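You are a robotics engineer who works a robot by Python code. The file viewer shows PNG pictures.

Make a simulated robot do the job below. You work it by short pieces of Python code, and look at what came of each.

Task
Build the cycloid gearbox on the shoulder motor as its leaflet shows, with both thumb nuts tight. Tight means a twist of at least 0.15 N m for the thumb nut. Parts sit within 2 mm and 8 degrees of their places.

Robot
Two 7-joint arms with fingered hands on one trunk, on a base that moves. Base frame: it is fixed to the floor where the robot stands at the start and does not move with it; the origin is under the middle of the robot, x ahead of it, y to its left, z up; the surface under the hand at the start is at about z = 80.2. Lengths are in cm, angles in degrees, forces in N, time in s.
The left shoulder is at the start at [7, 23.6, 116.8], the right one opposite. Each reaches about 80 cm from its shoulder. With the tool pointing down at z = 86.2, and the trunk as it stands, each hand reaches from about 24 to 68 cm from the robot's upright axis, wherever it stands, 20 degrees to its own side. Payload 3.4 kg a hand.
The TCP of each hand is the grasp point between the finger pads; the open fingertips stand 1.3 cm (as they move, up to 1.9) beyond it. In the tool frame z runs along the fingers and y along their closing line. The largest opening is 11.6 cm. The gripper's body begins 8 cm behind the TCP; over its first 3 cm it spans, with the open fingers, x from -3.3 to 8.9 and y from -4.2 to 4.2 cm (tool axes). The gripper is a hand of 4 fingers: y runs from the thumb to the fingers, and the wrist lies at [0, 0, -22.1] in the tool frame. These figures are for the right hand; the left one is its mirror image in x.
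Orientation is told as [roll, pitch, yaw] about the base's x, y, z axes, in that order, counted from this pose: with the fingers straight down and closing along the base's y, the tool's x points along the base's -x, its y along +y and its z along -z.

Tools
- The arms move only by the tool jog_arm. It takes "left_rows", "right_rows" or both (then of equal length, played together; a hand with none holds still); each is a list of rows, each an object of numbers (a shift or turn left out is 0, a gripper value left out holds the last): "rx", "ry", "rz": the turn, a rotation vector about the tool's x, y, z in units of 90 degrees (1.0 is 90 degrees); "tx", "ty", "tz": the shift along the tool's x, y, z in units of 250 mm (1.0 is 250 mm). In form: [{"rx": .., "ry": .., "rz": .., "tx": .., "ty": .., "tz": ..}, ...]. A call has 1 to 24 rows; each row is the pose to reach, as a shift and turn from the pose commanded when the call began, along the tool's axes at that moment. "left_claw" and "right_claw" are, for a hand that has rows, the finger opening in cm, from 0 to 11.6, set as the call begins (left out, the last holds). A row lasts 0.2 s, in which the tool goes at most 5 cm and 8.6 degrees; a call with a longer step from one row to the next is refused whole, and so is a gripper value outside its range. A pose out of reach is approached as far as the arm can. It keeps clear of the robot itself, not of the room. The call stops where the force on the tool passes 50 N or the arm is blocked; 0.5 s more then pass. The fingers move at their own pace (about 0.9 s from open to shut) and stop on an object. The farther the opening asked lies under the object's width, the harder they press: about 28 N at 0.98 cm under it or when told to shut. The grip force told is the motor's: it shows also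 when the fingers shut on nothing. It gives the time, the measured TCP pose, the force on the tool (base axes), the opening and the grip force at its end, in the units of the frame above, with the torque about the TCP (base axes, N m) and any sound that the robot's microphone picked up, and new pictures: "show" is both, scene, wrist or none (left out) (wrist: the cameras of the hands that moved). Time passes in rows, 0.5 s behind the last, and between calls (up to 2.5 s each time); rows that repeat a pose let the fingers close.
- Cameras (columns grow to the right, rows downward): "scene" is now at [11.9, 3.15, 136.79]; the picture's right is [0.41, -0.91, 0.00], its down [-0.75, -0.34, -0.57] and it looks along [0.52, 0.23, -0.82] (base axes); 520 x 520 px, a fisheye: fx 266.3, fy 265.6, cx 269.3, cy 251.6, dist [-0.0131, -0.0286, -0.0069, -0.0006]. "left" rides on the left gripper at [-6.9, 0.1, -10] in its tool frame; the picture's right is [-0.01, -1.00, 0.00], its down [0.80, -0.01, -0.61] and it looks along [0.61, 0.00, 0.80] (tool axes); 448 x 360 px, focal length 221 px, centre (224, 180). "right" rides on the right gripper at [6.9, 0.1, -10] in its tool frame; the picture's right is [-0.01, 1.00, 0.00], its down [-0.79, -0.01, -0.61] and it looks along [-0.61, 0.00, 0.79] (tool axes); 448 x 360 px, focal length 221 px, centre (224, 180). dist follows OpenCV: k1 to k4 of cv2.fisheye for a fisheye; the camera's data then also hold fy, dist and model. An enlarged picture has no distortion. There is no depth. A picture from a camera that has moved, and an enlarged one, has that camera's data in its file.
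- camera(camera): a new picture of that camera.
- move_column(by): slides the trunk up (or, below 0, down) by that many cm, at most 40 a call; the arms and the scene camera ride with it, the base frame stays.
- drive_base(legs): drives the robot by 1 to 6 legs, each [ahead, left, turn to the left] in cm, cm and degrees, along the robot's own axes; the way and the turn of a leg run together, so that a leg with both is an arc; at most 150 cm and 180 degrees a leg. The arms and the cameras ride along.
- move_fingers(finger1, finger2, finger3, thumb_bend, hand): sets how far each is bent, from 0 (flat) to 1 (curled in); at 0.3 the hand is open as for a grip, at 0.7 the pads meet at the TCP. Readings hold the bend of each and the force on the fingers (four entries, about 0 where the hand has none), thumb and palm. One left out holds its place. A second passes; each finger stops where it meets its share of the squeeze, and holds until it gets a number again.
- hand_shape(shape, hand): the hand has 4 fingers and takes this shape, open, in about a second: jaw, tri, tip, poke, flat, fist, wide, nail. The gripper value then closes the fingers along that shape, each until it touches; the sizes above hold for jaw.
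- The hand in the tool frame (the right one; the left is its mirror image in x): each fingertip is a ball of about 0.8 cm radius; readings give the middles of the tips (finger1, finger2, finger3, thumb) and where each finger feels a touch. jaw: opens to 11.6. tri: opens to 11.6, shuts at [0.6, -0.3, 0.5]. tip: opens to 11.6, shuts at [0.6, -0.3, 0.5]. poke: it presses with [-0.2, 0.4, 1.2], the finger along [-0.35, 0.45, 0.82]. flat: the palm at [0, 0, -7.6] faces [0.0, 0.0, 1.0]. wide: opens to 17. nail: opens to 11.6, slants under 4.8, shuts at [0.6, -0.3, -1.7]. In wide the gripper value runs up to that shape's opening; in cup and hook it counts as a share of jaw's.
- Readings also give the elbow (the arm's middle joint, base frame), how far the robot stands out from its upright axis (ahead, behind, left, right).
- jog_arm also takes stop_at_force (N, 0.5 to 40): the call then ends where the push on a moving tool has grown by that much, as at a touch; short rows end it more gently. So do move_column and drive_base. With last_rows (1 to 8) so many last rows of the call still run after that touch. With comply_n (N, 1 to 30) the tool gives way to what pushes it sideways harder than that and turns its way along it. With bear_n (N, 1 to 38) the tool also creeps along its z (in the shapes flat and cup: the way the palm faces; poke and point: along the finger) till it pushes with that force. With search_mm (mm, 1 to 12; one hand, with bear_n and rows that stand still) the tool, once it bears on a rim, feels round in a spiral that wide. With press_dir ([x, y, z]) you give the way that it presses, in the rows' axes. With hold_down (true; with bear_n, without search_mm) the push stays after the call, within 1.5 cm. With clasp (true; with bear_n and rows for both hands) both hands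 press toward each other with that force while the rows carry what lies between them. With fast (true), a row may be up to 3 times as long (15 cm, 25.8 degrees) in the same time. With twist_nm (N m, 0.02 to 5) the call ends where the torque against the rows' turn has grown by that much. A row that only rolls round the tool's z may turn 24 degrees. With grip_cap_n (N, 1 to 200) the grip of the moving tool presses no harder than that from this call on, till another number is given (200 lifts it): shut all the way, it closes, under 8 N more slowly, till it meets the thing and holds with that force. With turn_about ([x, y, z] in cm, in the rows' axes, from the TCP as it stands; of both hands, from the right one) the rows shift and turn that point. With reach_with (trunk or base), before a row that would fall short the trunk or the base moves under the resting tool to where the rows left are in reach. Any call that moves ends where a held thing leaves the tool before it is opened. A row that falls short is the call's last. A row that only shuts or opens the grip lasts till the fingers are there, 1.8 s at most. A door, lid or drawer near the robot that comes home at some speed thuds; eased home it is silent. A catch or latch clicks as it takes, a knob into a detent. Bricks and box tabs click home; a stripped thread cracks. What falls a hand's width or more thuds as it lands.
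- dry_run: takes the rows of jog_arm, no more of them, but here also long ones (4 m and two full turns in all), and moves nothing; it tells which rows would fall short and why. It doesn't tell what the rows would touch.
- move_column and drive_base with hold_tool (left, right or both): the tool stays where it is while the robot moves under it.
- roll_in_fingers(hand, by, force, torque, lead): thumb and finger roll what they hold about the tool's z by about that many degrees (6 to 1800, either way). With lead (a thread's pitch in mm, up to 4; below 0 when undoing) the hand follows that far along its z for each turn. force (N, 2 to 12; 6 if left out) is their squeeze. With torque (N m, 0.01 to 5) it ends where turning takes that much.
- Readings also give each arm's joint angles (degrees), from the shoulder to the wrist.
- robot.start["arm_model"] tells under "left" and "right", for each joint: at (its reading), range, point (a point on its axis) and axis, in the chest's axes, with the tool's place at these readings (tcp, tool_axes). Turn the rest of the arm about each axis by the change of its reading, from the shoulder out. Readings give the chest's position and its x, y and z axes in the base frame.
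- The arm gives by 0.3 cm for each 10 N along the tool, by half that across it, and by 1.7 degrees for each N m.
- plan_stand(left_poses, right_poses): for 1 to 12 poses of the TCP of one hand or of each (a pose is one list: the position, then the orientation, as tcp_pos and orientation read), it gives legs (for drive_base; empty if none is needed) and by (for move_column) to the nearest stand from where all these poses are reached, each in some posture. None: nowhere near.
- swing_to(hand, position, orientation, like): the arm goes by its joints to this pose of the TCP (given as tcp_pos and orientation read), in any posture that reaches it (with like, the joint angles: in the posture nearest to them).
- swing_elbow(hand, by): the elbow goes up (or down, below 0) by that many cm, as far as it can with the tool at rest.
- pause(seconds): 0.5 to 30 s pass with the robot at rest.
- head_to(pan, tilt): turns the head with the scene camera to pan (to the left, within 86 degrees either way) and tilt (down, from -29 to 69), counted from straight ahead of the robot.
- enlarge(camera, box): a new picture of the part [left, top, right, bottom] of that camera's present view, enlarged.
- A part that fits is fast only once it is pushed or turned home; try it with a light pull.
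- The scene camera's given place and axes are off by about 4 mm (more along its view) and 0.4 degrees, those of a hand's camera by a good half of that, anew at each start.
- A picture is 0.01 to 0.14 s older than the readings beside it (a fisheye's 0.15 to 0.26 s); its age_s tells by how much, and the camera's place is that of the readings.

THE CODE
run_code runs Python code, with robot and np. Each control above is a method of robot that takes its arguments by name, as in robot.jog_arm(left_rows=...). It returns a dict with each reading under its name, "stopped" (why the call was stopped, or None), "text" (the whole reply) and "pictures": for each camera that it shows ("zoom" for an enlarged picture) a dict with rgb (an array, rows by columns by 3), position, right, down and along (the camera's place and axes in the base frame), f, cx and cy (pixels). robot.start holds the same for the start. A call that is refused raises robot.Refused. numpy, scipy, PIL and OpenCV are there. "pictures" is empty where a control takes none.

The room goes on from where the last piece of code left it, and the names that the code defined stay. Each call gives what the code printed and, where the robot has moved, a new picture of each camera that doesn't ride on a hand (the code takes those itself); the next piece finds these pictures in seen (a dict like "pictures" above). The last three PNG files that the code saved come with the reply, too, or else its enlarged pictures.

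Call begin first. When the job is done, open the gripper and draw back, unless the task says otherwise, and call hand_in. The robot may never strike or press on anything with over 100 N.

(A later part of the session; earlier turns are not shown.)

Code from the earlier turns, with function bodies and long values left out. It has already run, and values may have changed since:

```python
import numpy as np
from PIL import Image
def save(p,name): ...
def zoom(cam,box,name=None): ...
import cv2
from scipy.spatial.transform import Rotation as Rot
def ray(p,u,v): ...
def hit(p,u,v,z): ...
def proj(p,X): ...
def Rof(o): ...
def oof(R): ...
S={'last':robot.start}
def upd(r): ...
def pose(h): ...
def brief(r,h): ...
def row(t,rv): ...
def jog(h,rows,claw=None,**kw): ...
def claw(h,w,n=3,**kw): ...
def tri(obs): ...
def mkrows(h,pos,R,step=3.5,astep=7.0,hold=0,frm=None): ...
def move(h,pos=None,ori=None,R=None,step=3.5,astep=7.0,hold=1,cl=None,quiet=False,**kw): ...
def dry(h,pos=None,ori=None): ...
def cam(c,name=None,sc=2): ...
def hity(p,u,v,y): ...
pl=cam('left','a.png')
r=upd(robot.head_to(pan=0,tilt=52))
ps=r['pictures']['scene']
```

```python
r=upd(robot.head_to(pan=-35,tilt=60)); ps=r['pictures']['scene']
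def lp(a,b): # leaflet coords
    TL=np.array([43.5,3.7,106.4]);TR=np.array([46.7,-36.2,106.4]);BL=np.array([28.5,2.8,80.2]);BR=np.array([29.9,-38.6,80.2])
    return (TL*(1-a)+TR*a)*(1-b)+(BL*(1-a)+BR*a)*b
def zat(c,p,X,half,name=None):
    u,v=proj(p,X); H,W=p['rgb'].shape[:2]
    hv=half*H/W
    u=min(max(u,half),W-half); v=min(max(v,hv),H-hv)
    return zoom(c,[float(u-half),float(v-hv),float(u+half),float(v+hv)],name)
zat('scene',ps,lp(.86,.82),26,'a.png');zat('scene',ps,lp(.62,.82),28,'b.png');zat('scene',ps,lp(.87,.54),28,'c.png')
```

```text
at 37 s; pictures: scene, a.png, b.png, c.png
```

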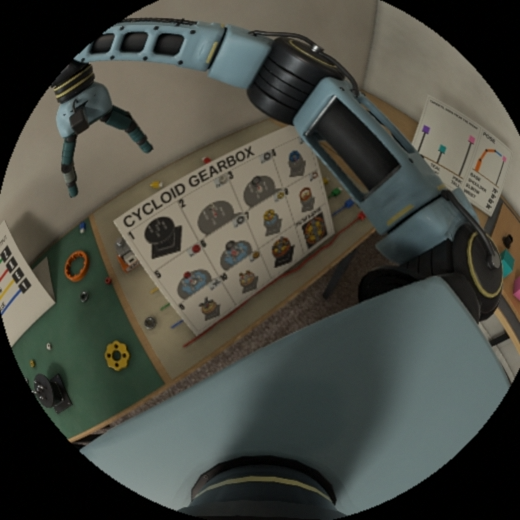

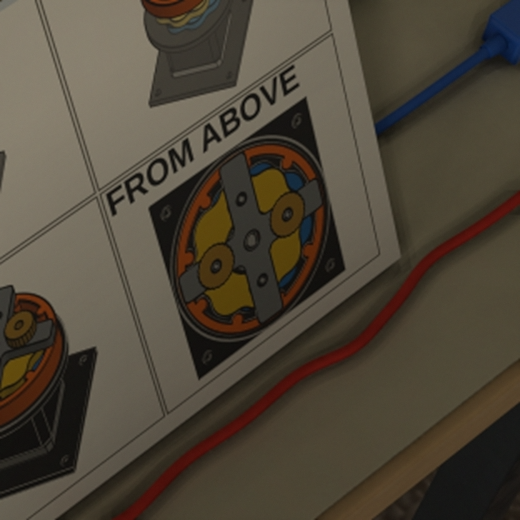

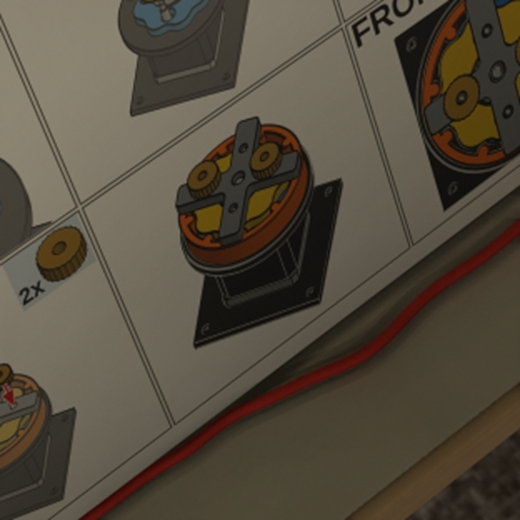

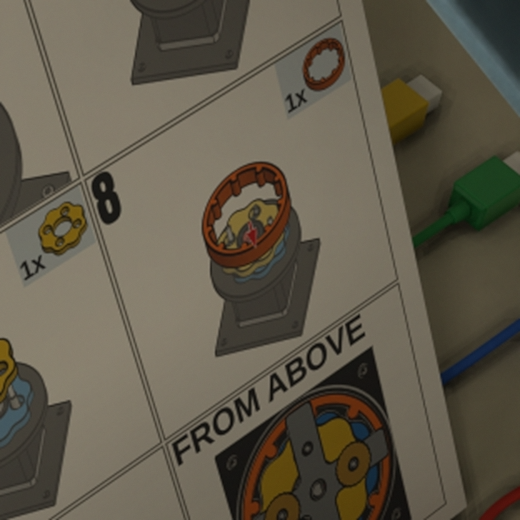

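```python
upd(robot.head_to(pan=0,tilt=60))
r=upd(robot.move_column(by=4))
r=upd(robot.drive_base(legs=[[17,0,0]])); print(r['text'])
```

```text
t: 41.7
left_tcp_pos: [43.79, 37.96, 115.6]
left_orientation: [0.2, 0.0, -0.3]
left_wrist_force: [0.2, -0.4, 0.5]
left_torque: [0.01, 0.02, -0.04]
left_grip_width: 11.58
left_gripper_force: 0.1
left_shape: jaw
left_bend: [0.3, 0.3, 0.3, 0.29]
left_finger forces: [0.1, 0.0, 0.0, 0.0, 0.0, 0.0]
left_fingertips: [[-1.88, 6.65, 0.56], [1.9, 6.62, 0.52], [1.89, -6.68, 0.46], [-1.9, -6.66, 0.53]]
left_joint angles: [55.5, 119.1, -25.6, 130.7, 124.5, -102.9, 115.1]
left_elbow: [16.32, 48.1, 129.44]
right_tcp_pos: [64.95, -0.14, 118.9]
right_orientation: [-0.2, 0.1, -0.3]
right_wrist_force: [-0.3, 0.4, -0.1]
right_torque: [0.03, 0.03, -0.02]
right_grip_width: 11.63
right_gripper_force: 0.0
right_shape: jaw
right_bend: [0.3, 0.3, 0.3, 0.3]
right_finger forces: [0.1, 0.0, 0.1, 0.0, 0.1, 0.0]
right_fingertips: [[1.93, 6.64, 0.49], [-1.89, 6.58, 0.51], [-1.89, -6.62, 0.53], [1.84, -6.62, 0.52]]
right_joint angles: [103.4, 5.9, -69.2, 68.3, 94.9, -115.3, -24.0]
right_elbow: [50.81, -23.9, 127.97]
trunk travel left (down, up): [-71.2, 22.8]
robot x, y, heading: [17.6, 0.24, -0.3]
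stands out: [52.1, 26.3, 55.7, 30.9]
chest position: [17.62, 0.09, 120.56]
chest axes: [[1.0, -0.0063, -0.0012], [0.0063, 1.0, -0.0014], [0.0012, 0.0014, 1.0]]
head pan, tilt: [0.1, 60.0]
at 42 s; pictures: scene
```

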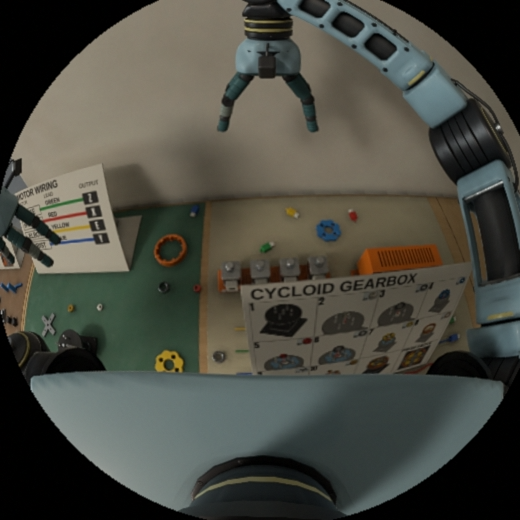

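```python
ps=seen['scene']; print(hit(ps,328.5,230,81))
dry('right',[70,-17,82],[0,0,0])
r=move('right',[69,-17,112],[0,0,0]); print(r['right_elbow'],r['right_joint angles'])
r=move('right',[70,-17,100],[0,0,0]); print(r['right_elbow'],r['right_joint angles'])
pr=cam('right','a.png')
zat('right',pr,[70.2,-16.9,81],45,'b.png')
```

```text
[ 70.14495807 -16.39094471  81.        ]
every row is in reach
right fingertips at the last pose, as now bent (base frame): [[68.0, -10.4, 81.5], [71.8, -10.4, 81.5], [71.8, -23.6, 81.4], [68.0, -23.6, 81.4]]
t 44.3 stop None pos [68.93, -16.97, 111.72] ori [-0.2, 0.1, -0.3] F [0.8, -0.6, -1.2] T [-0.02, 0.03, 0.0] w 11.63 gf 0.1
[47.28, -37.54, 126.48] [103.3, 35.8, -85.3, 83.9, 99.6, -103.5, -40.3]
t 45.9 stop None pos [70.0, -17.03, 100.21] ori [0.2, -0.3, 0.1] F [-0.1, 0.5, -1.0] T [0.0, 0.0, 0.01] w 11.63 gf 0.0
[47.61, -38.43, 121.96] [92.3, 37.6, -90.4, 87.0, 91.7, -90.8, -41.1]
at 46 s; pictures: scene, a.png, b.png
```

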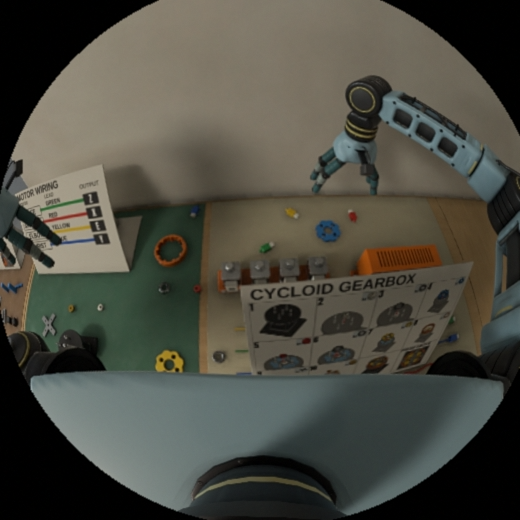

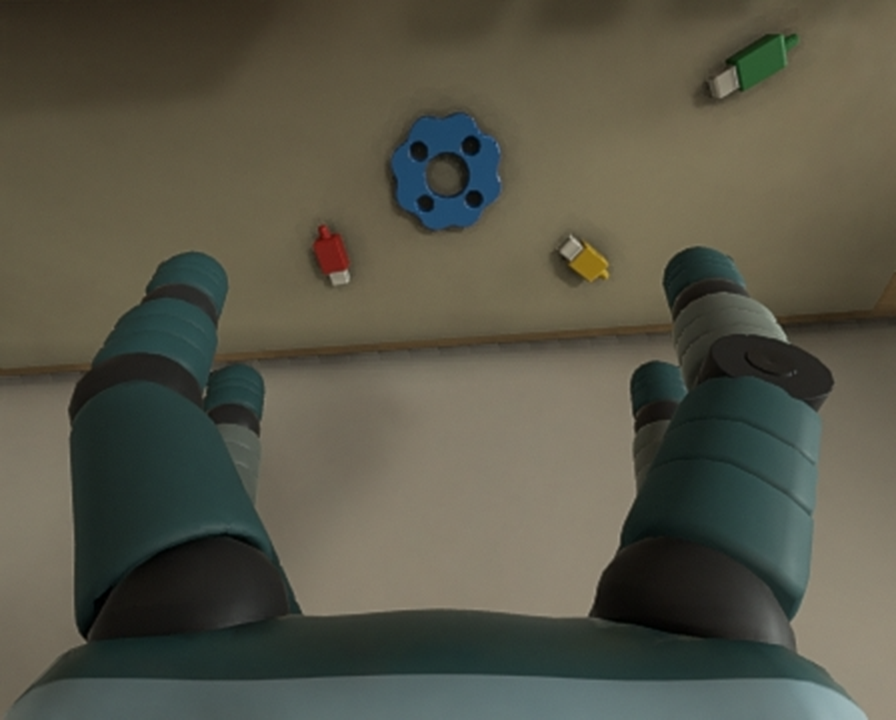

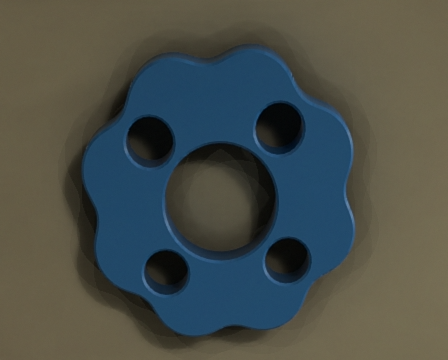

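```python
from PIL import ImageDraw
def ortho(p,c,z,half,N=720,name=None,grid=1.0,marks=(),circles=(),gain=1.0):
    xs=c[0]+half-(np.arange(N)+.5)*2*half/N; ys=c[1]+half-(np.arange(N)+.5)*2*half/N
    X,Y=np.meshgrid(xs,ys,indexing='ij')
    uv=proj(p,np.stack([X.ravel(),Y.ravel(),np.full(X.size,z)],1)).astype(np.float32)+OFF
    im=cv2.remap(p['rgb'],uv[:,0].reshape(N,N),uv[:,1].reshape(N,N),cv2.INTER_CUBIC)
    if name:
        I=Image.fromarray(np.clip(255*(im/255.)**(1/gain),0,255).astype(np.uint8)); d=ImageDraw.Draw(I)
        f=lambda x,y:((c[1]+half-y)*N/2/half-.5,(c[0]+half-x)*N/2/half-.5)
        if grid:
            for x in np.arange(np.ceil((c[0]-half)/grid)*grid,c[0]+half,grid):
                v=f(x,0)[1]; d.line([0,v,10,v],fill='white'); d.text((12,v-5),'%.1f'%x,fill='white')
                for y in np.arange(np.ceil((c[1]-half)/grid)*grid,c[1]+half,grid):
                    u=f(x,y)[0]; d.point([u,v],fill='white')
            for y in np.arange(np.ceil((c[1]-half)/grid)*grid,c[1]+half,grid):
                u=f(0,y)[0]; d.line([u,0,u,10],fill='white'); d.text((u-10,12),'%.1f'%y,fill='white')
        for m in marks:
            u,v=f(m[0],m[1]); d.line([u-5,v,u+5,v],fill='magenta'); d.line([u,v-5,u,v+5],fill='magenta')
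        for (x,y,rr) in circles:
            for a in np.radians(np.arange(0,360,6)):
                u,v=f(x+rr*np.cos(a),y+rr*np.sin(a)); d.ellipse([u-1,v-1,u+1,v+1],fill='magenta')
        I.save(name)
    return im
OFF=np.float32(-0.5)  # pixel centres: image coords u,v are continuous with (0,0) at the corner
zb=zat('right',pr,[70.2,-16.9,81],45)
ortho(zb,[70.2,-16.9],81.0,4.5,name='a.png',gain=1.4)
r=upd(robot.move_column(by=5)); 
r=upd(robot.swing_elbow(hand='right',by=8)); print(r['right_elbow'],r['right_joint angles']); brief(r,'right')
r=move('right',[70,-17,92],[0,0,0]); print(r['right_elbow'],r['right_joint angles'])
pr=cam('right')
zb2=zat('right',pr,[70.2,-16.9,81],60); ortho(zb2,[70.2,-16.9],81.0,4.5,name='b.png',gain=1.4)
```

```text
[47.02, -36.23, 134.31] [114.9, 32.2, -121.8, 87.1, 112.7, -74.1, -44.7]
t 48.6 stop None pos [69.99, -16.98, 105.12] ori [0.2, -0.2, 0.1] F [-0.2, -0.8, 0.0] T [0.0, -0.01, 0.01] w 11.63 gf 0.0
t 50.1 stop None pos [70.29, -16.94, 92.04] ori [0.1, 0.2, 0.2] F [0.1, -0.1, -0.6] T [0.0, 0.01, 0.03] w 11.63 gf 0.0
[49.47, -34.58, 128.07] [99.7, 28.0, -125.4, 81.1, 105.0, -61.4, -44.1]
at 50 s; pictures: scene, a.png, b.png
```

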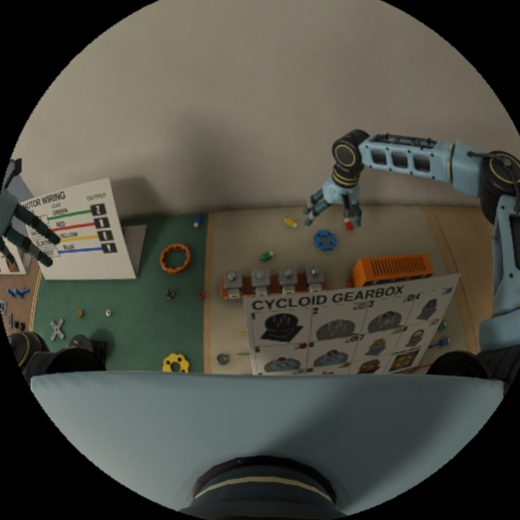

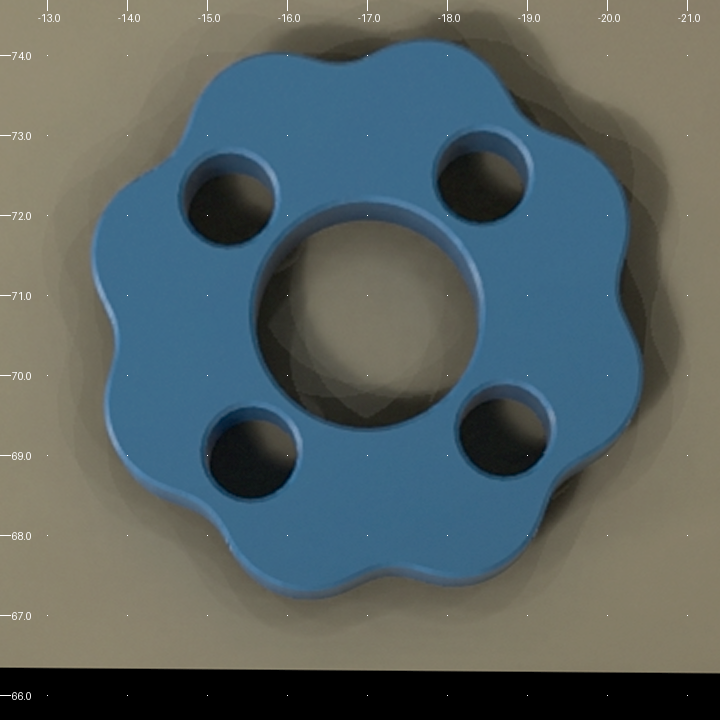

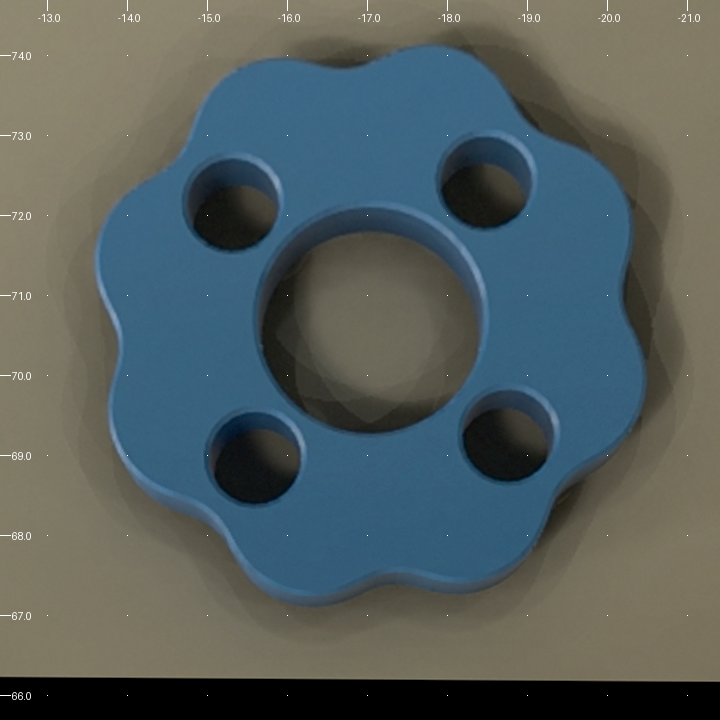

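```python
r=move('right',[70.7,-17.03,85],[0,0,-16.5],cl=7.8); print(r['right_elbow'])
r=move('right',[70.7,-17.03,82.6],[0,0,-16.5],step=1); print(r['right_elbow'],r['right_fingertips'])
pr=cam('right','a.png')
zb=zat('right',pr,[70.7,-17,81],130); 
def tips(h):
    p,R=pose(h); return p+np.array(S['last'][h+'_fingertips'])@R.T
print(tips('right'))
ortho(zb,[70.7,-17],81.0,6,name='b.png',gain=1.4,circles=[(t[0],t[1],.8) for t in tips('right')])
```

```text
t 51.5 stop None pos [70.42, -17.17, 84.95] ori [0.1, -0.2, -16.4] F [-0.4, -0.4, 0.2] T [0.01, -0.02, 0.0] w 7.71 gf 0.2
[49.86, -33.28, 123.27]
t 52.7 stop None pos [70.9, -16.88, 82.72] ori [-0.1, -0.1, -16.9] F [0.4, 0.4, -0.9] T [-0.03, 0.0, -0.01] w 7.71 gf 0.0
[50.41, -32.09, 121.85] [[1.92, 4.79, 0.51], [-1.92, 4.64, 0.41], [-1.85, -4.73, 0.52], [1.9, -4.67, 0.41]]
[[ 70.45598898 -11.73983723  82.19829041]
 [ 74.08642559 -12.99943591  82.30525397]
 [ 71.29567391 -21.94464762  82.21148583]
 [ 67.72494283 -20.79686787  82.3148358 ]]
at 53 s; pictures: scene, a.png, b.png
```

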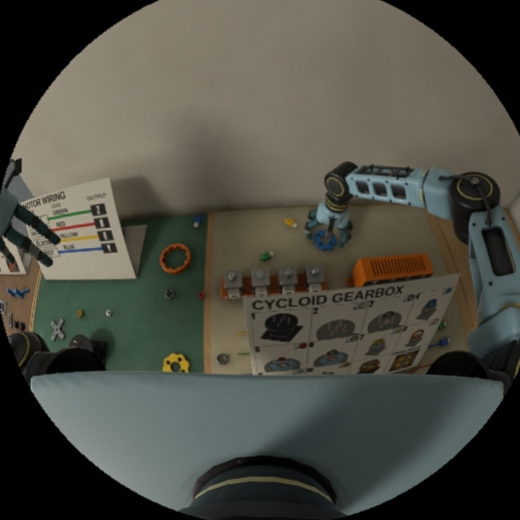

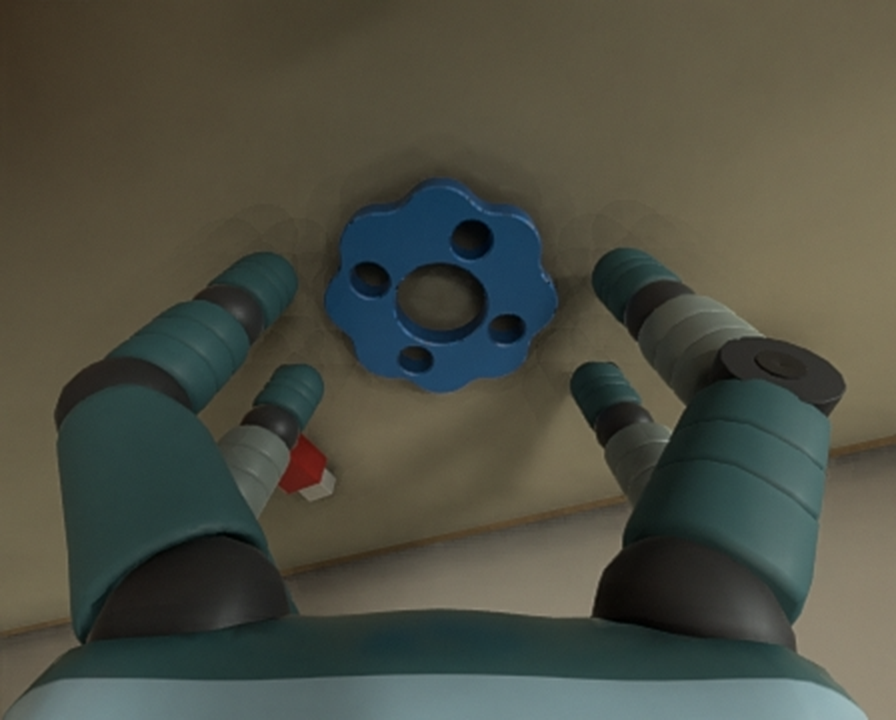

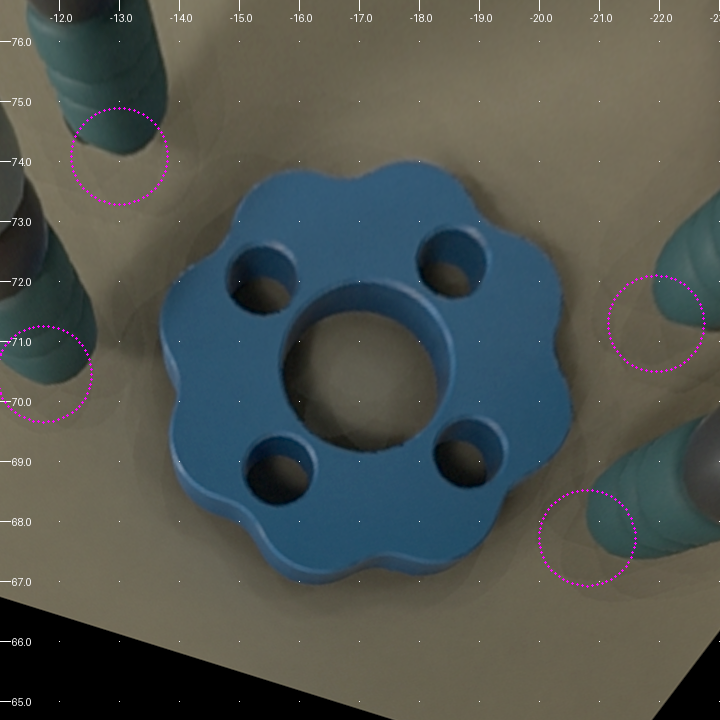

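```python
for i in range(2):
    r=upd(robot.pause(seconds=1)); brief(r,'right')
for i in range(4):
    r=move('right',[70.65,-17.08,82.4],[0,0,-16.5],hold=3)
```

```text
t 53.7 stop None pos [70.89, -16.87, 82.72] ori [-0.1, -0.1, -16.9] F [-1.0, -0.6, 0.7] T [0.0, 0.03, -0.02] w 7.71 gf 0.0
t 54.7 stop None pos [70.89, -16.87, 82.72] ori [-0.1, -0.1, -16.9] F [-0.1, 0.1, 0.0] T [0.02, 0.01, -0.04] w 7.71 gf 0.0
t 55.5 stop None pos [70.45, -17.12, 82.49] ori [-0.1, 0.1, -16.3] F [0.5, -0.7, 0.3] T [0.01, -0.04, -0.01] w 7.71 gf 0.1
t 56.4 stop None pos [70.61, -17.07, 82.42] ori [-0.1, 0.1, -16.3] F [0.3, 0.4, 0.4] T [0.02, 0.0, 0.02] w 7.71 gf 0.1
t 57.3 stop None pos [70.72, -17.22, 82.39] ori [0.3, 0.3, -16.8] F [0.6, -1.0, -0.1] T [0.01, 0.02, 0.01] w 7.71 gf 0.0
t 58.2 stop None pos [70.58, -17.11, 82.27] ori [-0.1, -0.2, -16.3] F [-0.6, -0.4, 0.4] T [0.0, 0.01, -0.02] w 7.71 gf 0.0
at 58 s; pictures: scene
```

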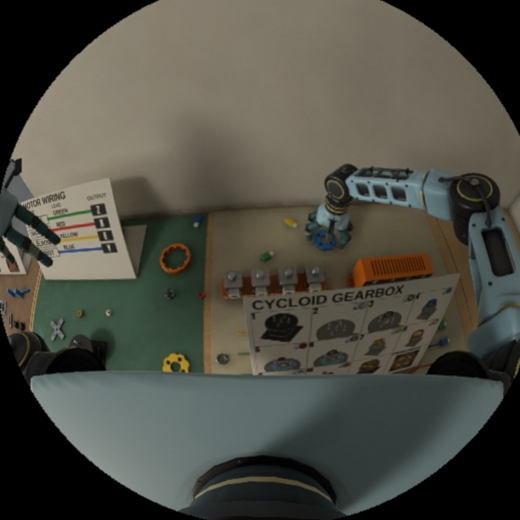

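```python
def rel(h,t,rv=(0,0,0),n=1,hold=1,cl=None,quiet=False,**kw):
    t=np.array(t,float); rv=np.radians(np.array(rv,float))
    rows=[row(t*(i+1)/n,rv*(i+1)/n) for i in range(n)]; rows+=[rows[-1]]*hold
    r=jog(h,rows,claw=cl,**kw)
    if not quiet or r['stopped']: brief(r,h)
    return r
r=rel('right',[0,0,1.2],n=12,stop_at_force=3); print(r['text'][:600])
```

```text
t 60.9 stop stopped in row 11 (right hand): the force on the tool changed by as much as was asked; the commanded pose now lies on the row's line, as far along as the tool got pos [70.55, -17.0, 81.48] ori [0.0, -0.2, -16.3] F [0.1, -1.0, 2.2] T [0.1, 0.0, 0.0] w 7.71 gf 0.0
t: 60.9
left_tcp_pos: [43.91, 37.9, 120.65]
left_orientation: [0.2, 0.0, -0.3]
left_wrist_force: [0.7, -0.7, -0.4]
left_torque: [0.02, -0.01, 0.0]
left_grip_width: 11.58
left_gripper_force: 0.1
left_shape: jaw
left_bend: [0.3, 0.3, 0.3, 0.29]
left_finger forces: [0.0, 0.1, 0.0, 0.1, 0.0, 0.0]
left_fingertips: [[-1.88, 6.65, 0.56], [1.9, 6.62, 0.52], [1.89, -6.68, 0.46], [-1.9, -6.66, 0.53]]
left_joint angles: [55.2, 119.4, -25.5, 130.5, 124.6, -102.8, 114.8]
left_elbow: [15.96, 48.19, 134.45]
right_tcp_pos: [70.55, -17.0, 81.48]
right_orientation: [0.0, -0.2, -16.3]
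right_wrist_force: [0.1, -1
at 61 s; pictures: scene
```

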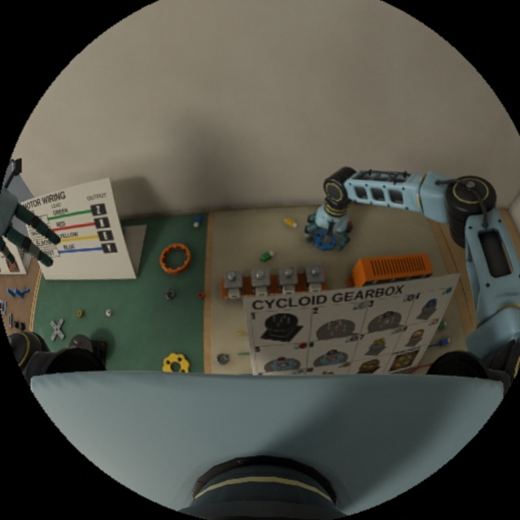

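```python
def show(r,h):
    print('\n'.join(l for l in r['text'].split('\n') if not l.startswith('left' if h=='right' else 'right') and not l.startswith(('chest','stands','trunk','head','robot'))))
r=rel('right',[0,0,-0.06])
r=claw('right',3.5,n=4,grip_cap_n=12); show(r,'right')
pr=cam('right','a.png')
```

```text
t 61.6 stop None pos [70.6, -16.9, 81.52] ori [-0.1, -0.2, -16.3] F [-0.1, -0.8, 0.2] T [-0.02, 0.02, 0.0] w 7.77 gf 0.1
t: 63.2
right_tcp_pos: [70.61, -16.89, 81.55]
right_orientation: [-0.1, -0.2, -16.3]
right_wrist_force: [0.7, 0.6, 1.8]
right_mean force: [-0.05, 0.14, 1.0]
right_torque: [0.0, -0.01, 0.0]
right_grip_width: 5.09
right_gripper_force: 11.9
right_shape: jaw
right_bend: [0.51, 0.52, 0.52, 0.52]
right_finger forces: [12.3, 10.3, 10.5, 0.0, 10.8, 0.0]
right_fingertips: [[1.87, 3.55, 0.49], [-1.86, 3.43, 0.53], [-1.87, -3.39, 0.44], [1.87, -3.17, 0.44]]
right_touch: [[1.85, 3.22, 0.63], [-1.83, 2.77, 0.52], [-1.76, -2.79, 0.49], [1.8, -2.63, 0.51]]
right_joint angles: [83.8, 22.1, -124.0, 67.1, 99.3, -54.2, -30.2]
right_elbow: [50.17, -31.93, 121.3]
right joints allow a turn about the tool's z of: [210.0, -140.0]
at 63 s; pictures: scene, a.png
```

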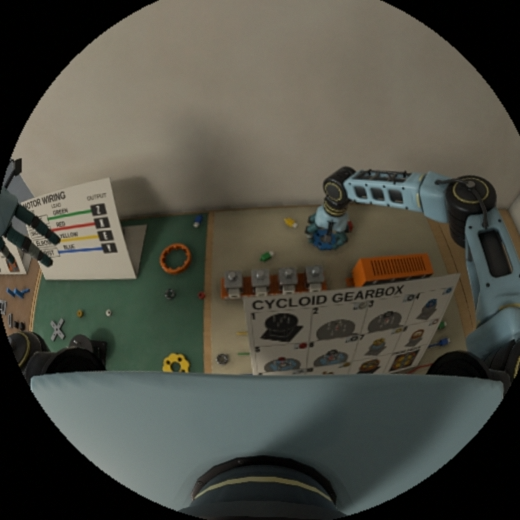

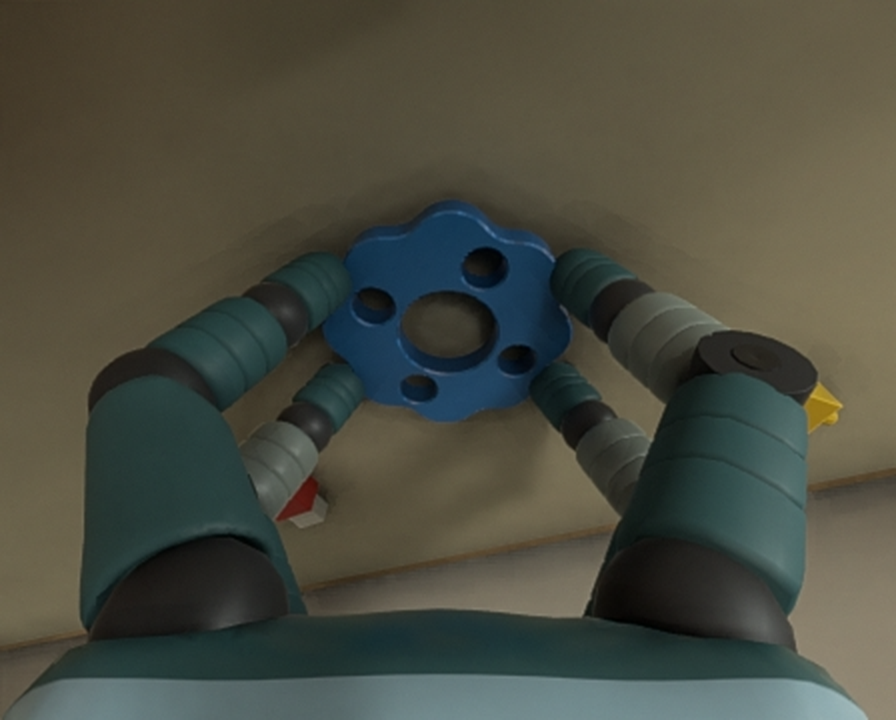

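```python
r=rel('right',[0,0,-2],n=4,hold=3); show(r,'right')
pr=cam('right','a.png')
```

```text
t 64.7 stop None pos [70.51, -16.85, 83.7] ori [-0.1, -0.2, -16.3] F [-0.7, 0.1, -0.3] T [-0.01, -0.01, 0.01] w 5.09 gf 12.2
t: 64.7
right_tcp_pos: [70.51, -16.85, 83.7]
right_orientation: [-0.1, -0.2, -16.3]
right_wrist_force: [-0.7, 0.1, -0.3]
right_mean force: [-0.2, -0.16, -0.27]
right_torque: [-0.01, -0.01, 0.01]
right_grip_width: 5.09
right_gripper_force: 12.2
right_shape: jaw
right_bend: [0.51, 0.52, 0.52, 0.52]
right_finger forces: [11.2, 10.3, 10.4, 0.0, 10.8, 0.0]
right_fingertips: [[1.87, 3.55, 0.49], [-1.92, 3.27, 0.47], [-1.87, -3.39, 0.44], [1.87, -3.17, 0.44]]
right_touch: [[1.74, 2.95, 0.47], [-1.79, 2.81, 0.49], [-1.68, -2.77, 0.43], [1.85, -2.77, 0.53]]
right_joint angles: [86.6, 23.9, -123.4, 70.7, 99.0, -56.1, -28.9]
right_elbow: [50.13, -32.58, 122.11]
right joints allow a turn about the tool's z of: [200.0, -140.0]
at 65 s; pictures: scene, a.png
```

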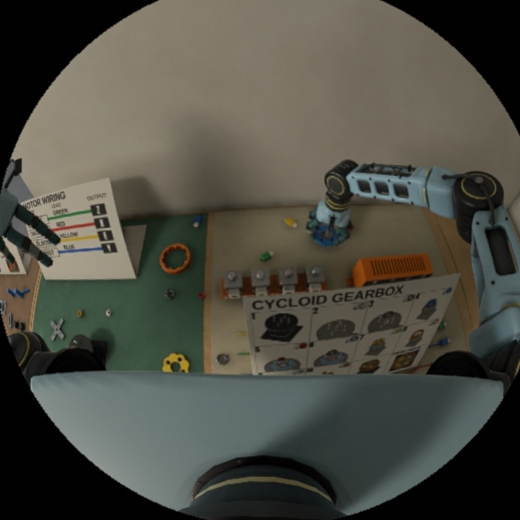

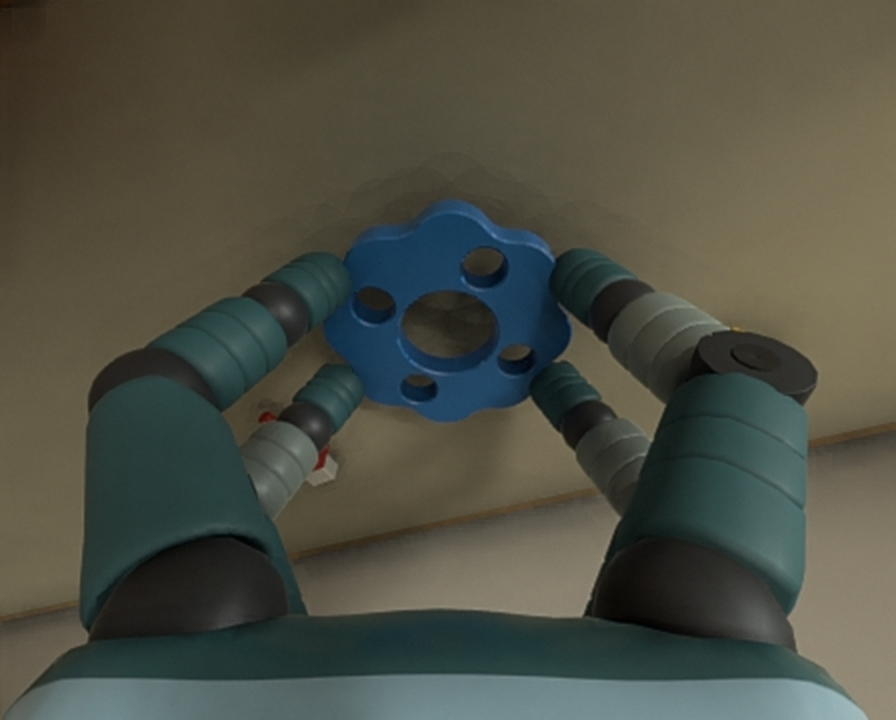

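```python
r=move('right',[70,-16,100],[0,0,-16.5],step=2); print(r['right_elbow'])
r=move('right',[68,-8,114],[0,0,-16.5],step=2); print(r['right_elbow'],r['right_joint angles'])
r=upd(robot.drive_base(legs=[[-14,0,0],[0,28,0]])); brief(r,'right'); brief(r,'left'); print(r['robot x, y, heading'],r['chest position'])
```

```text
t 67.0 stop None pos [70.09, -16.1, 99.93] ori [-0.1, -0.4, -16.3] F [0.7, 0.4, 0.1] T [-0.03, 0.02, 0.0] w 5.08 gf 12.3
[48.4, -35.86, 130.61]
t 69.5 stop stopped in row 10 (right hand): the held thing left the tool; the commanded pose is now the measured one pos [68.01, -8.47, 113.32] ori [0.1, 0.0, -16.6] F [0.7, -0.3, 0.3] T [-0.01, -0.01, 0.03] w 3.35 gf 0.0
[48.04, -32.02, 136.87] [117.1, 22.5, -109.4, 82.8, 115.8, -85.4, -18.7]
t 73.7 stop None pos [53.93, 19.72, 113.47] ori [0.1, 0.1, -16.8] F [0.0, -0.2, 0.3] T [0.0, 0.0, 0.0] w 3.38 gf 0.1
t 73.7 stop None pos [29.83, 66.04, 120.75] ori [0.2, 0.0, -0.4] F [-0.2, 0.1, 0.5] T [-0.01, 0.03, -0.03] w 11.58 gf 0.1
[3.37, 27.88, -0.5] [3.62, 28.25, 125.61]
at 74 s; pictures: scene
```

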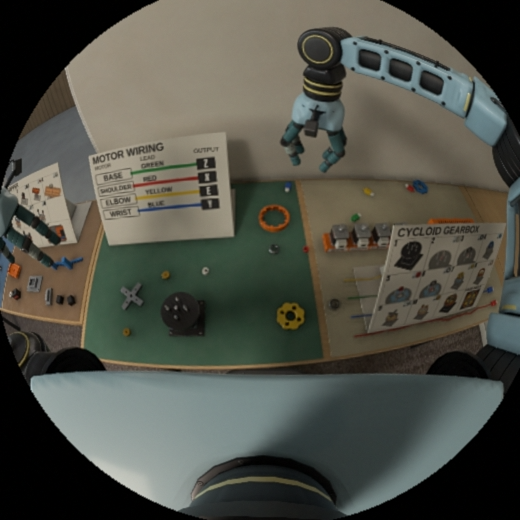

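```python
r=upd(robot.head_to(pan=-35,tilt=42)); ps=r['pictures']['scene']
z=zat('scene',ps,[72,-18,81],45,'a.png')
ortho(z,[72,-15],80.8,16,name='b.png',grid=4,gain=1.4)
```

```text
at 75 s; pictures: scene, a.png, b.png
```

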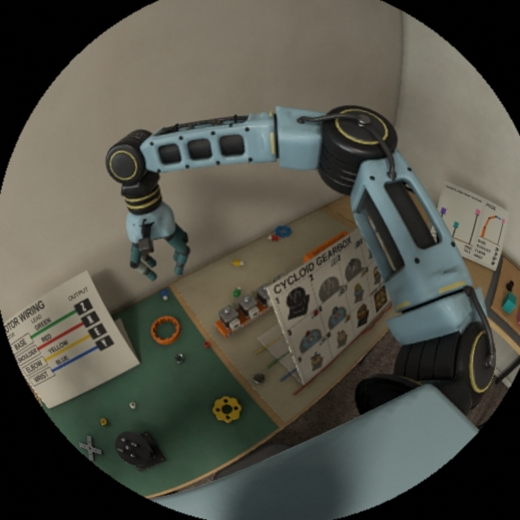

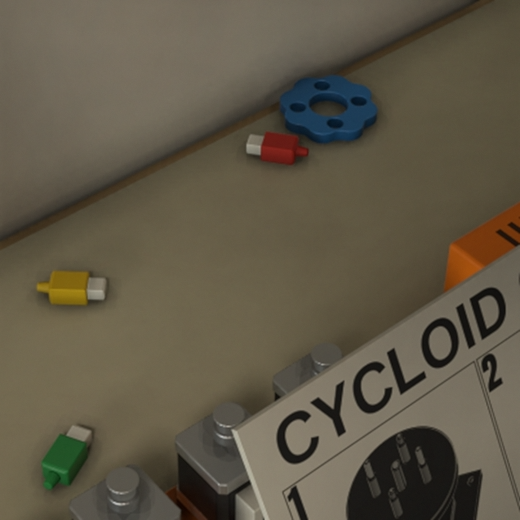

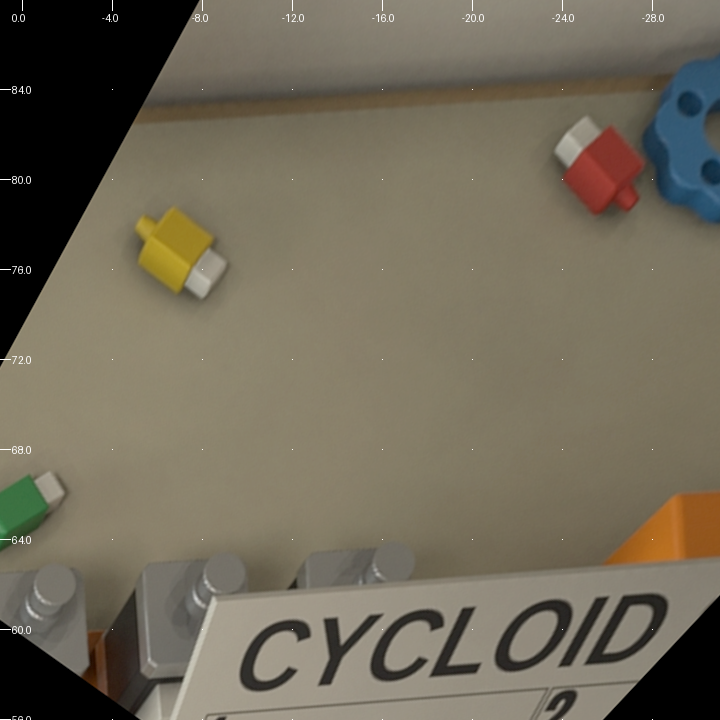

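```python
class Stop(Exception): pass
def mv(h,*a,**k):
    r=move(h,*a,**k)
    if r['stopped']: raise Stop(r['stopped'])
    return r
def campose(h,pos,ori):
    R=Rof(ori); s=1 if h=='right' else -1
    al=np.array([-.61*s,0,.79]); al/=np.linalg.norm(al)
    ri=np.array([-.01,1.*s,0]); ri-=al*(ri@al); ri/=np.linalg.norm(ri); dn=np.cross(al,ri)
    return dict(position=np.array(pos)+R@[6.9*s,.1,-10],right=R@ri,down=R@dn,along=R@al,f=221.,cx=224.,cy=180.)
pp=campose('right',[70,-17.03,100.21],[.2,-.3,.1])
print('red plug at first: white end',hit(pp,340/2,283/2,81),'tail',hit(pp,323/2,227/2,80.8),'body',hit(pp,331/2,254/2,81.3))
print('yellow',hit(pp,588/2,262/2,81.3),'green',hit(pp,760/2,60/2,81.3))
Rt=np.array([[-.76,0,.65],[.65,0,.76],[0,1,0]]).T; Rt=Rot.from_matrix(Rt).as_matrix()
upd(robot.hand_shape(shape='nail',hand='right'))
r=mv('right',[45,26,120],R=Rt,cl=4.8)
ps=upd(robot.head_to(pan=0,tilt=40))['pictures']['scene']
for w,n in [(5.5,'a.png'),(4.5,'b.png'),(2,'c.png')]:
    r=claw('right',w); print(r['right_grip_width'],r['right_fingertips'])
    zat('scene',ps,[45,24,120],40,n)
```

```text
red plug at first: white end [ 78.54856907 -24.74535235  81.        ] tail [ 74.39125396 -25.29588818  80.8       ] body [ 76.13140155 -24.94243781  81.3       ]
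yellow [76.88667622 -6.87838089 81.3       ] green [65.05479477  0.24119392 81.3       ]
t 79.4 stop None pos [44.95, 25.88, 119.95] ori [89.6, 40.5, -0.5] F [-0.2, -0.1, -0.9] T [0.0, -0.02, -0.01] w 4.79 gf 0.0
5.43 [[1.91, 3.37, -0.98], [-1.89, 3.42, -1.01], [-1.92, -3.39, -0.91], [1.89, -3.4, -1.07]]
4.59 [[1.83, 2.67, -1.41], [-1.94, 2.66, -1.45], [-1.87, -2.7, -1.37], [1.93, -2.8, -1.38]]
1.96 [[1.91, 1.83, -1.78], [-1.92, 1.85, -1.8], [-1.92, -1.79, -1.78], [1.95, -1.84, -1.71]]
at 85 s; pictures: scene, a.png, b.png, c.png
```

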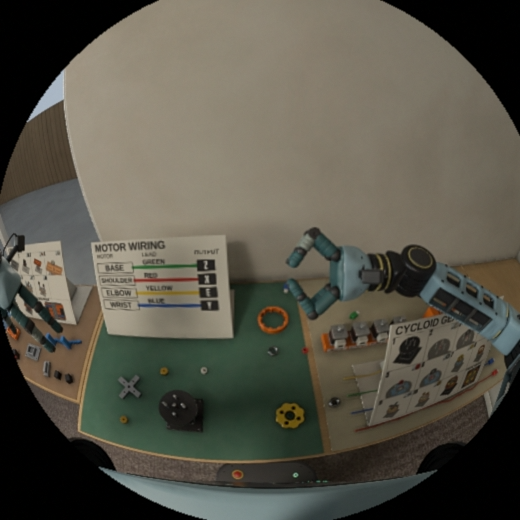

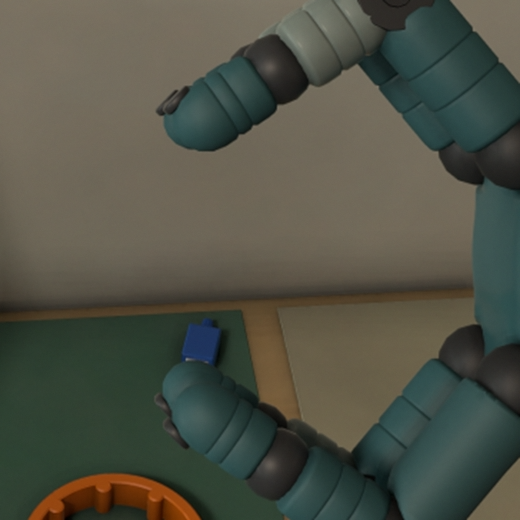

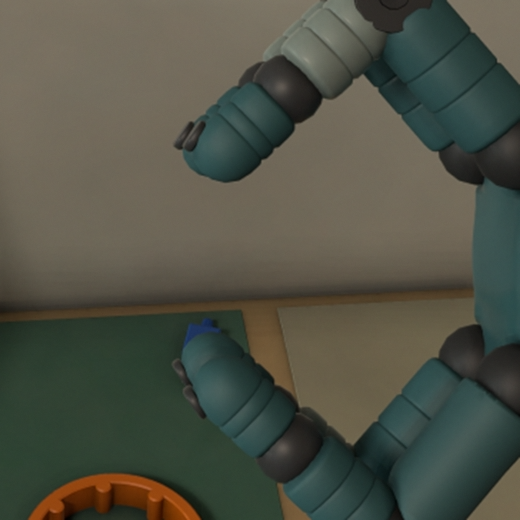

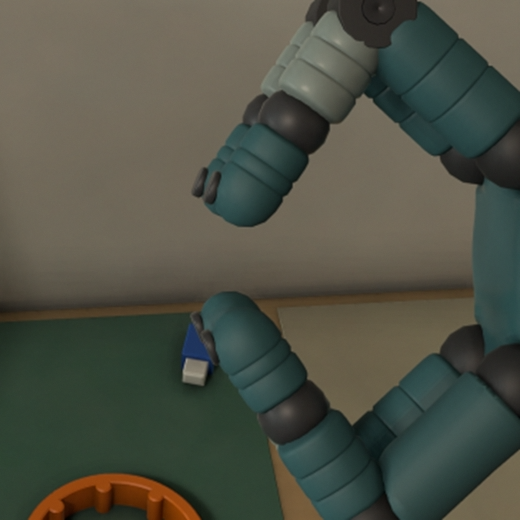

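```python
r=mv('right',[48,14,117],[0,0,0]); print(r['right_elbow'],r['right_joint angles'])
upd(robot.hand_shape(shape='jaw',hand='right'))
upd(robot.head_to(pan=-10,tilt=55))
r=upd(robot.drive_base(legs=[[0,-36,0],[17,0,0]])); brief(r,'right'); brief(r,'left'); print(r['robot x, y, heading'],r['chest position'],r['right_elbow'])
ps=r['pictures']['scene']
z=zat('scene',ps,[80,-29,81],35,'a.png')
ortho(z,[81,-29],80.9,8,name='b.png',grid=2,gain=1.4)
```

```text
t 87.9 stop None pos [48.1, 13.96, 117.09] ori [0.1, -0.1, 0.2] F [-0.8, 0.7, 0.4] T [0.01, -0.02, -0.03] w 2.0 gf 0.1
[31.8, -10.86, 132.18] [106.6, 39.8, -85.6, 100.6, 105.6, -102.0, -27.6]
t 94.0 stop None pos [65.3, -22.18, 117.08] ori [0.1, 0.0, 0.3] F [0.4, -0.1, -0.6] T [0.01, 0.04, 0.03] w 11.57 gf 0.1
t 94.0 stop None pos [46.97, 29.79, 120.66] ori [0.1, 0.3, -0.2] F [0.0, -0.9, -0.5] T [0.03, 0.06, -0.03] w 11.58 gf 0.0
[20.15, -8.17, -0.5] [20.75, -8.08, 125.48] [48.81, -47.2, 132.05]
at 94 s; pictures: scene, a.png, b.png
```

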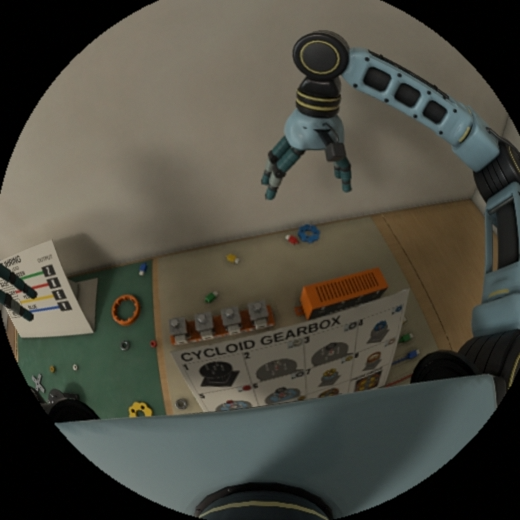

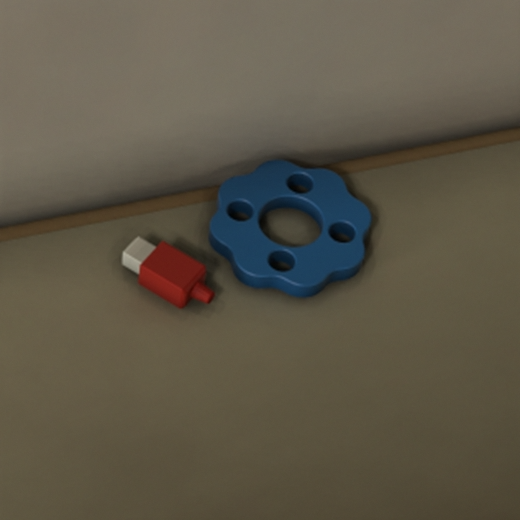

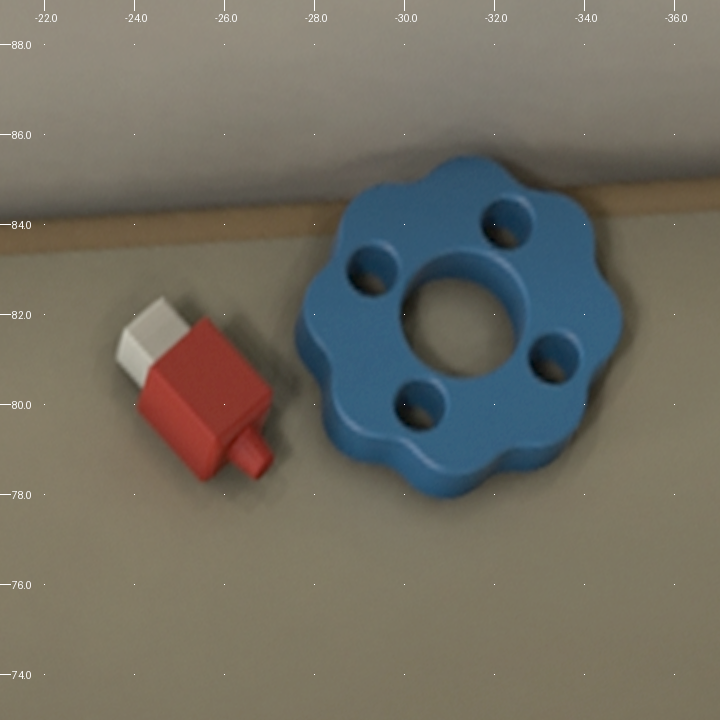

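```python
r=upd(robot.hand_shape(shape='poke',hand='right')); print('poke',r['right_fingertips'],r['right_bend'])
cam('right','a.png')
r=upd(robot.hand_shape(shape='jaw',hand='right'))
for b in [0.0,0.15,0.5,0.7,0.85,1.0]:
    r=upd(robot.move_fingers(finger2=b,hand='right')); print(b,r['right_fingertips'],r['right_bend'],r['right_finger forces'])
cam('right','b.png')
r=upd(robot.hand_shape(shape='jaw',hand='right'))
```

```text
poke [[1.89, 1.25, -1.84], [-1.96, 1.16, -1.66], [-1.88, -1.15, -1.67], [0.27, 0.16, 0.54]] [0.73, 0.73, 0.73, 0.25]
0.0 [[1.93, 6.62, 0.53], [-1.92, 8.56, -0.56], [-1.86, -6.64, 0.52], [1.92, -6.57, 0.41]] [0.3, 0.06, 0.3, 0.29] [0.0, 0.0, 0.1, 0.1, 0.0, 0.0]
0.15 [[1.93, 6.62, 0.53], [-1.92, 8.71, -0.6], [-1.86, -6.64, 0.52], [1.92, -6.57, 0.41]] [0.3, 0.06, 0.3, 0.29] [0.0, 0.0, 0.0, 0.0, 0.0, 0.0]
0.5 [[1.93, 6.62, 0.53], [-1.83, 7.38, 0.23], [-1.86, -6.64, 0.52], [1.92, -6.57, 0.41]] [0.3, 0.21, 0.3, 0.29] [0.1, 0.0, 0.1, 0.1, 0.0, 0.1]
0.7 [[1.93, 6.62, 0.53], [-1.93, 4.7, 1.16], [-1.86, -6.64, 0.52], [1.92, -6.57, 0.41]] [0.3, 0.42, 0.3, 0.29] [0.1, 0.0, 0.0, 0.0, 0.0, 0.0]
0.85 [[1.93, 6.62, 0.53], [-1.89, 1.81, 1.12], [-1.86, -6.64, 0.52], [1.92, -6.57, 0.41]] [0.3, 0.61, 0.3, 0.29] [0.1, 0.1, 0.0, 0.1, 0.1, 0.0]
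1.0 [[1.93, 6.62, 0.53], [-1.91, -0.61, 0.05], [-1.86, -6.64, 0.52], [1.92, -6.57, 0.41]] [0.3, 0.76, 0.3, 0.29] [0.0, 0.0, 0.0, 0.0, 0.1, 0.0]
at 106 s; pictures: scene, a.png, b.png
```

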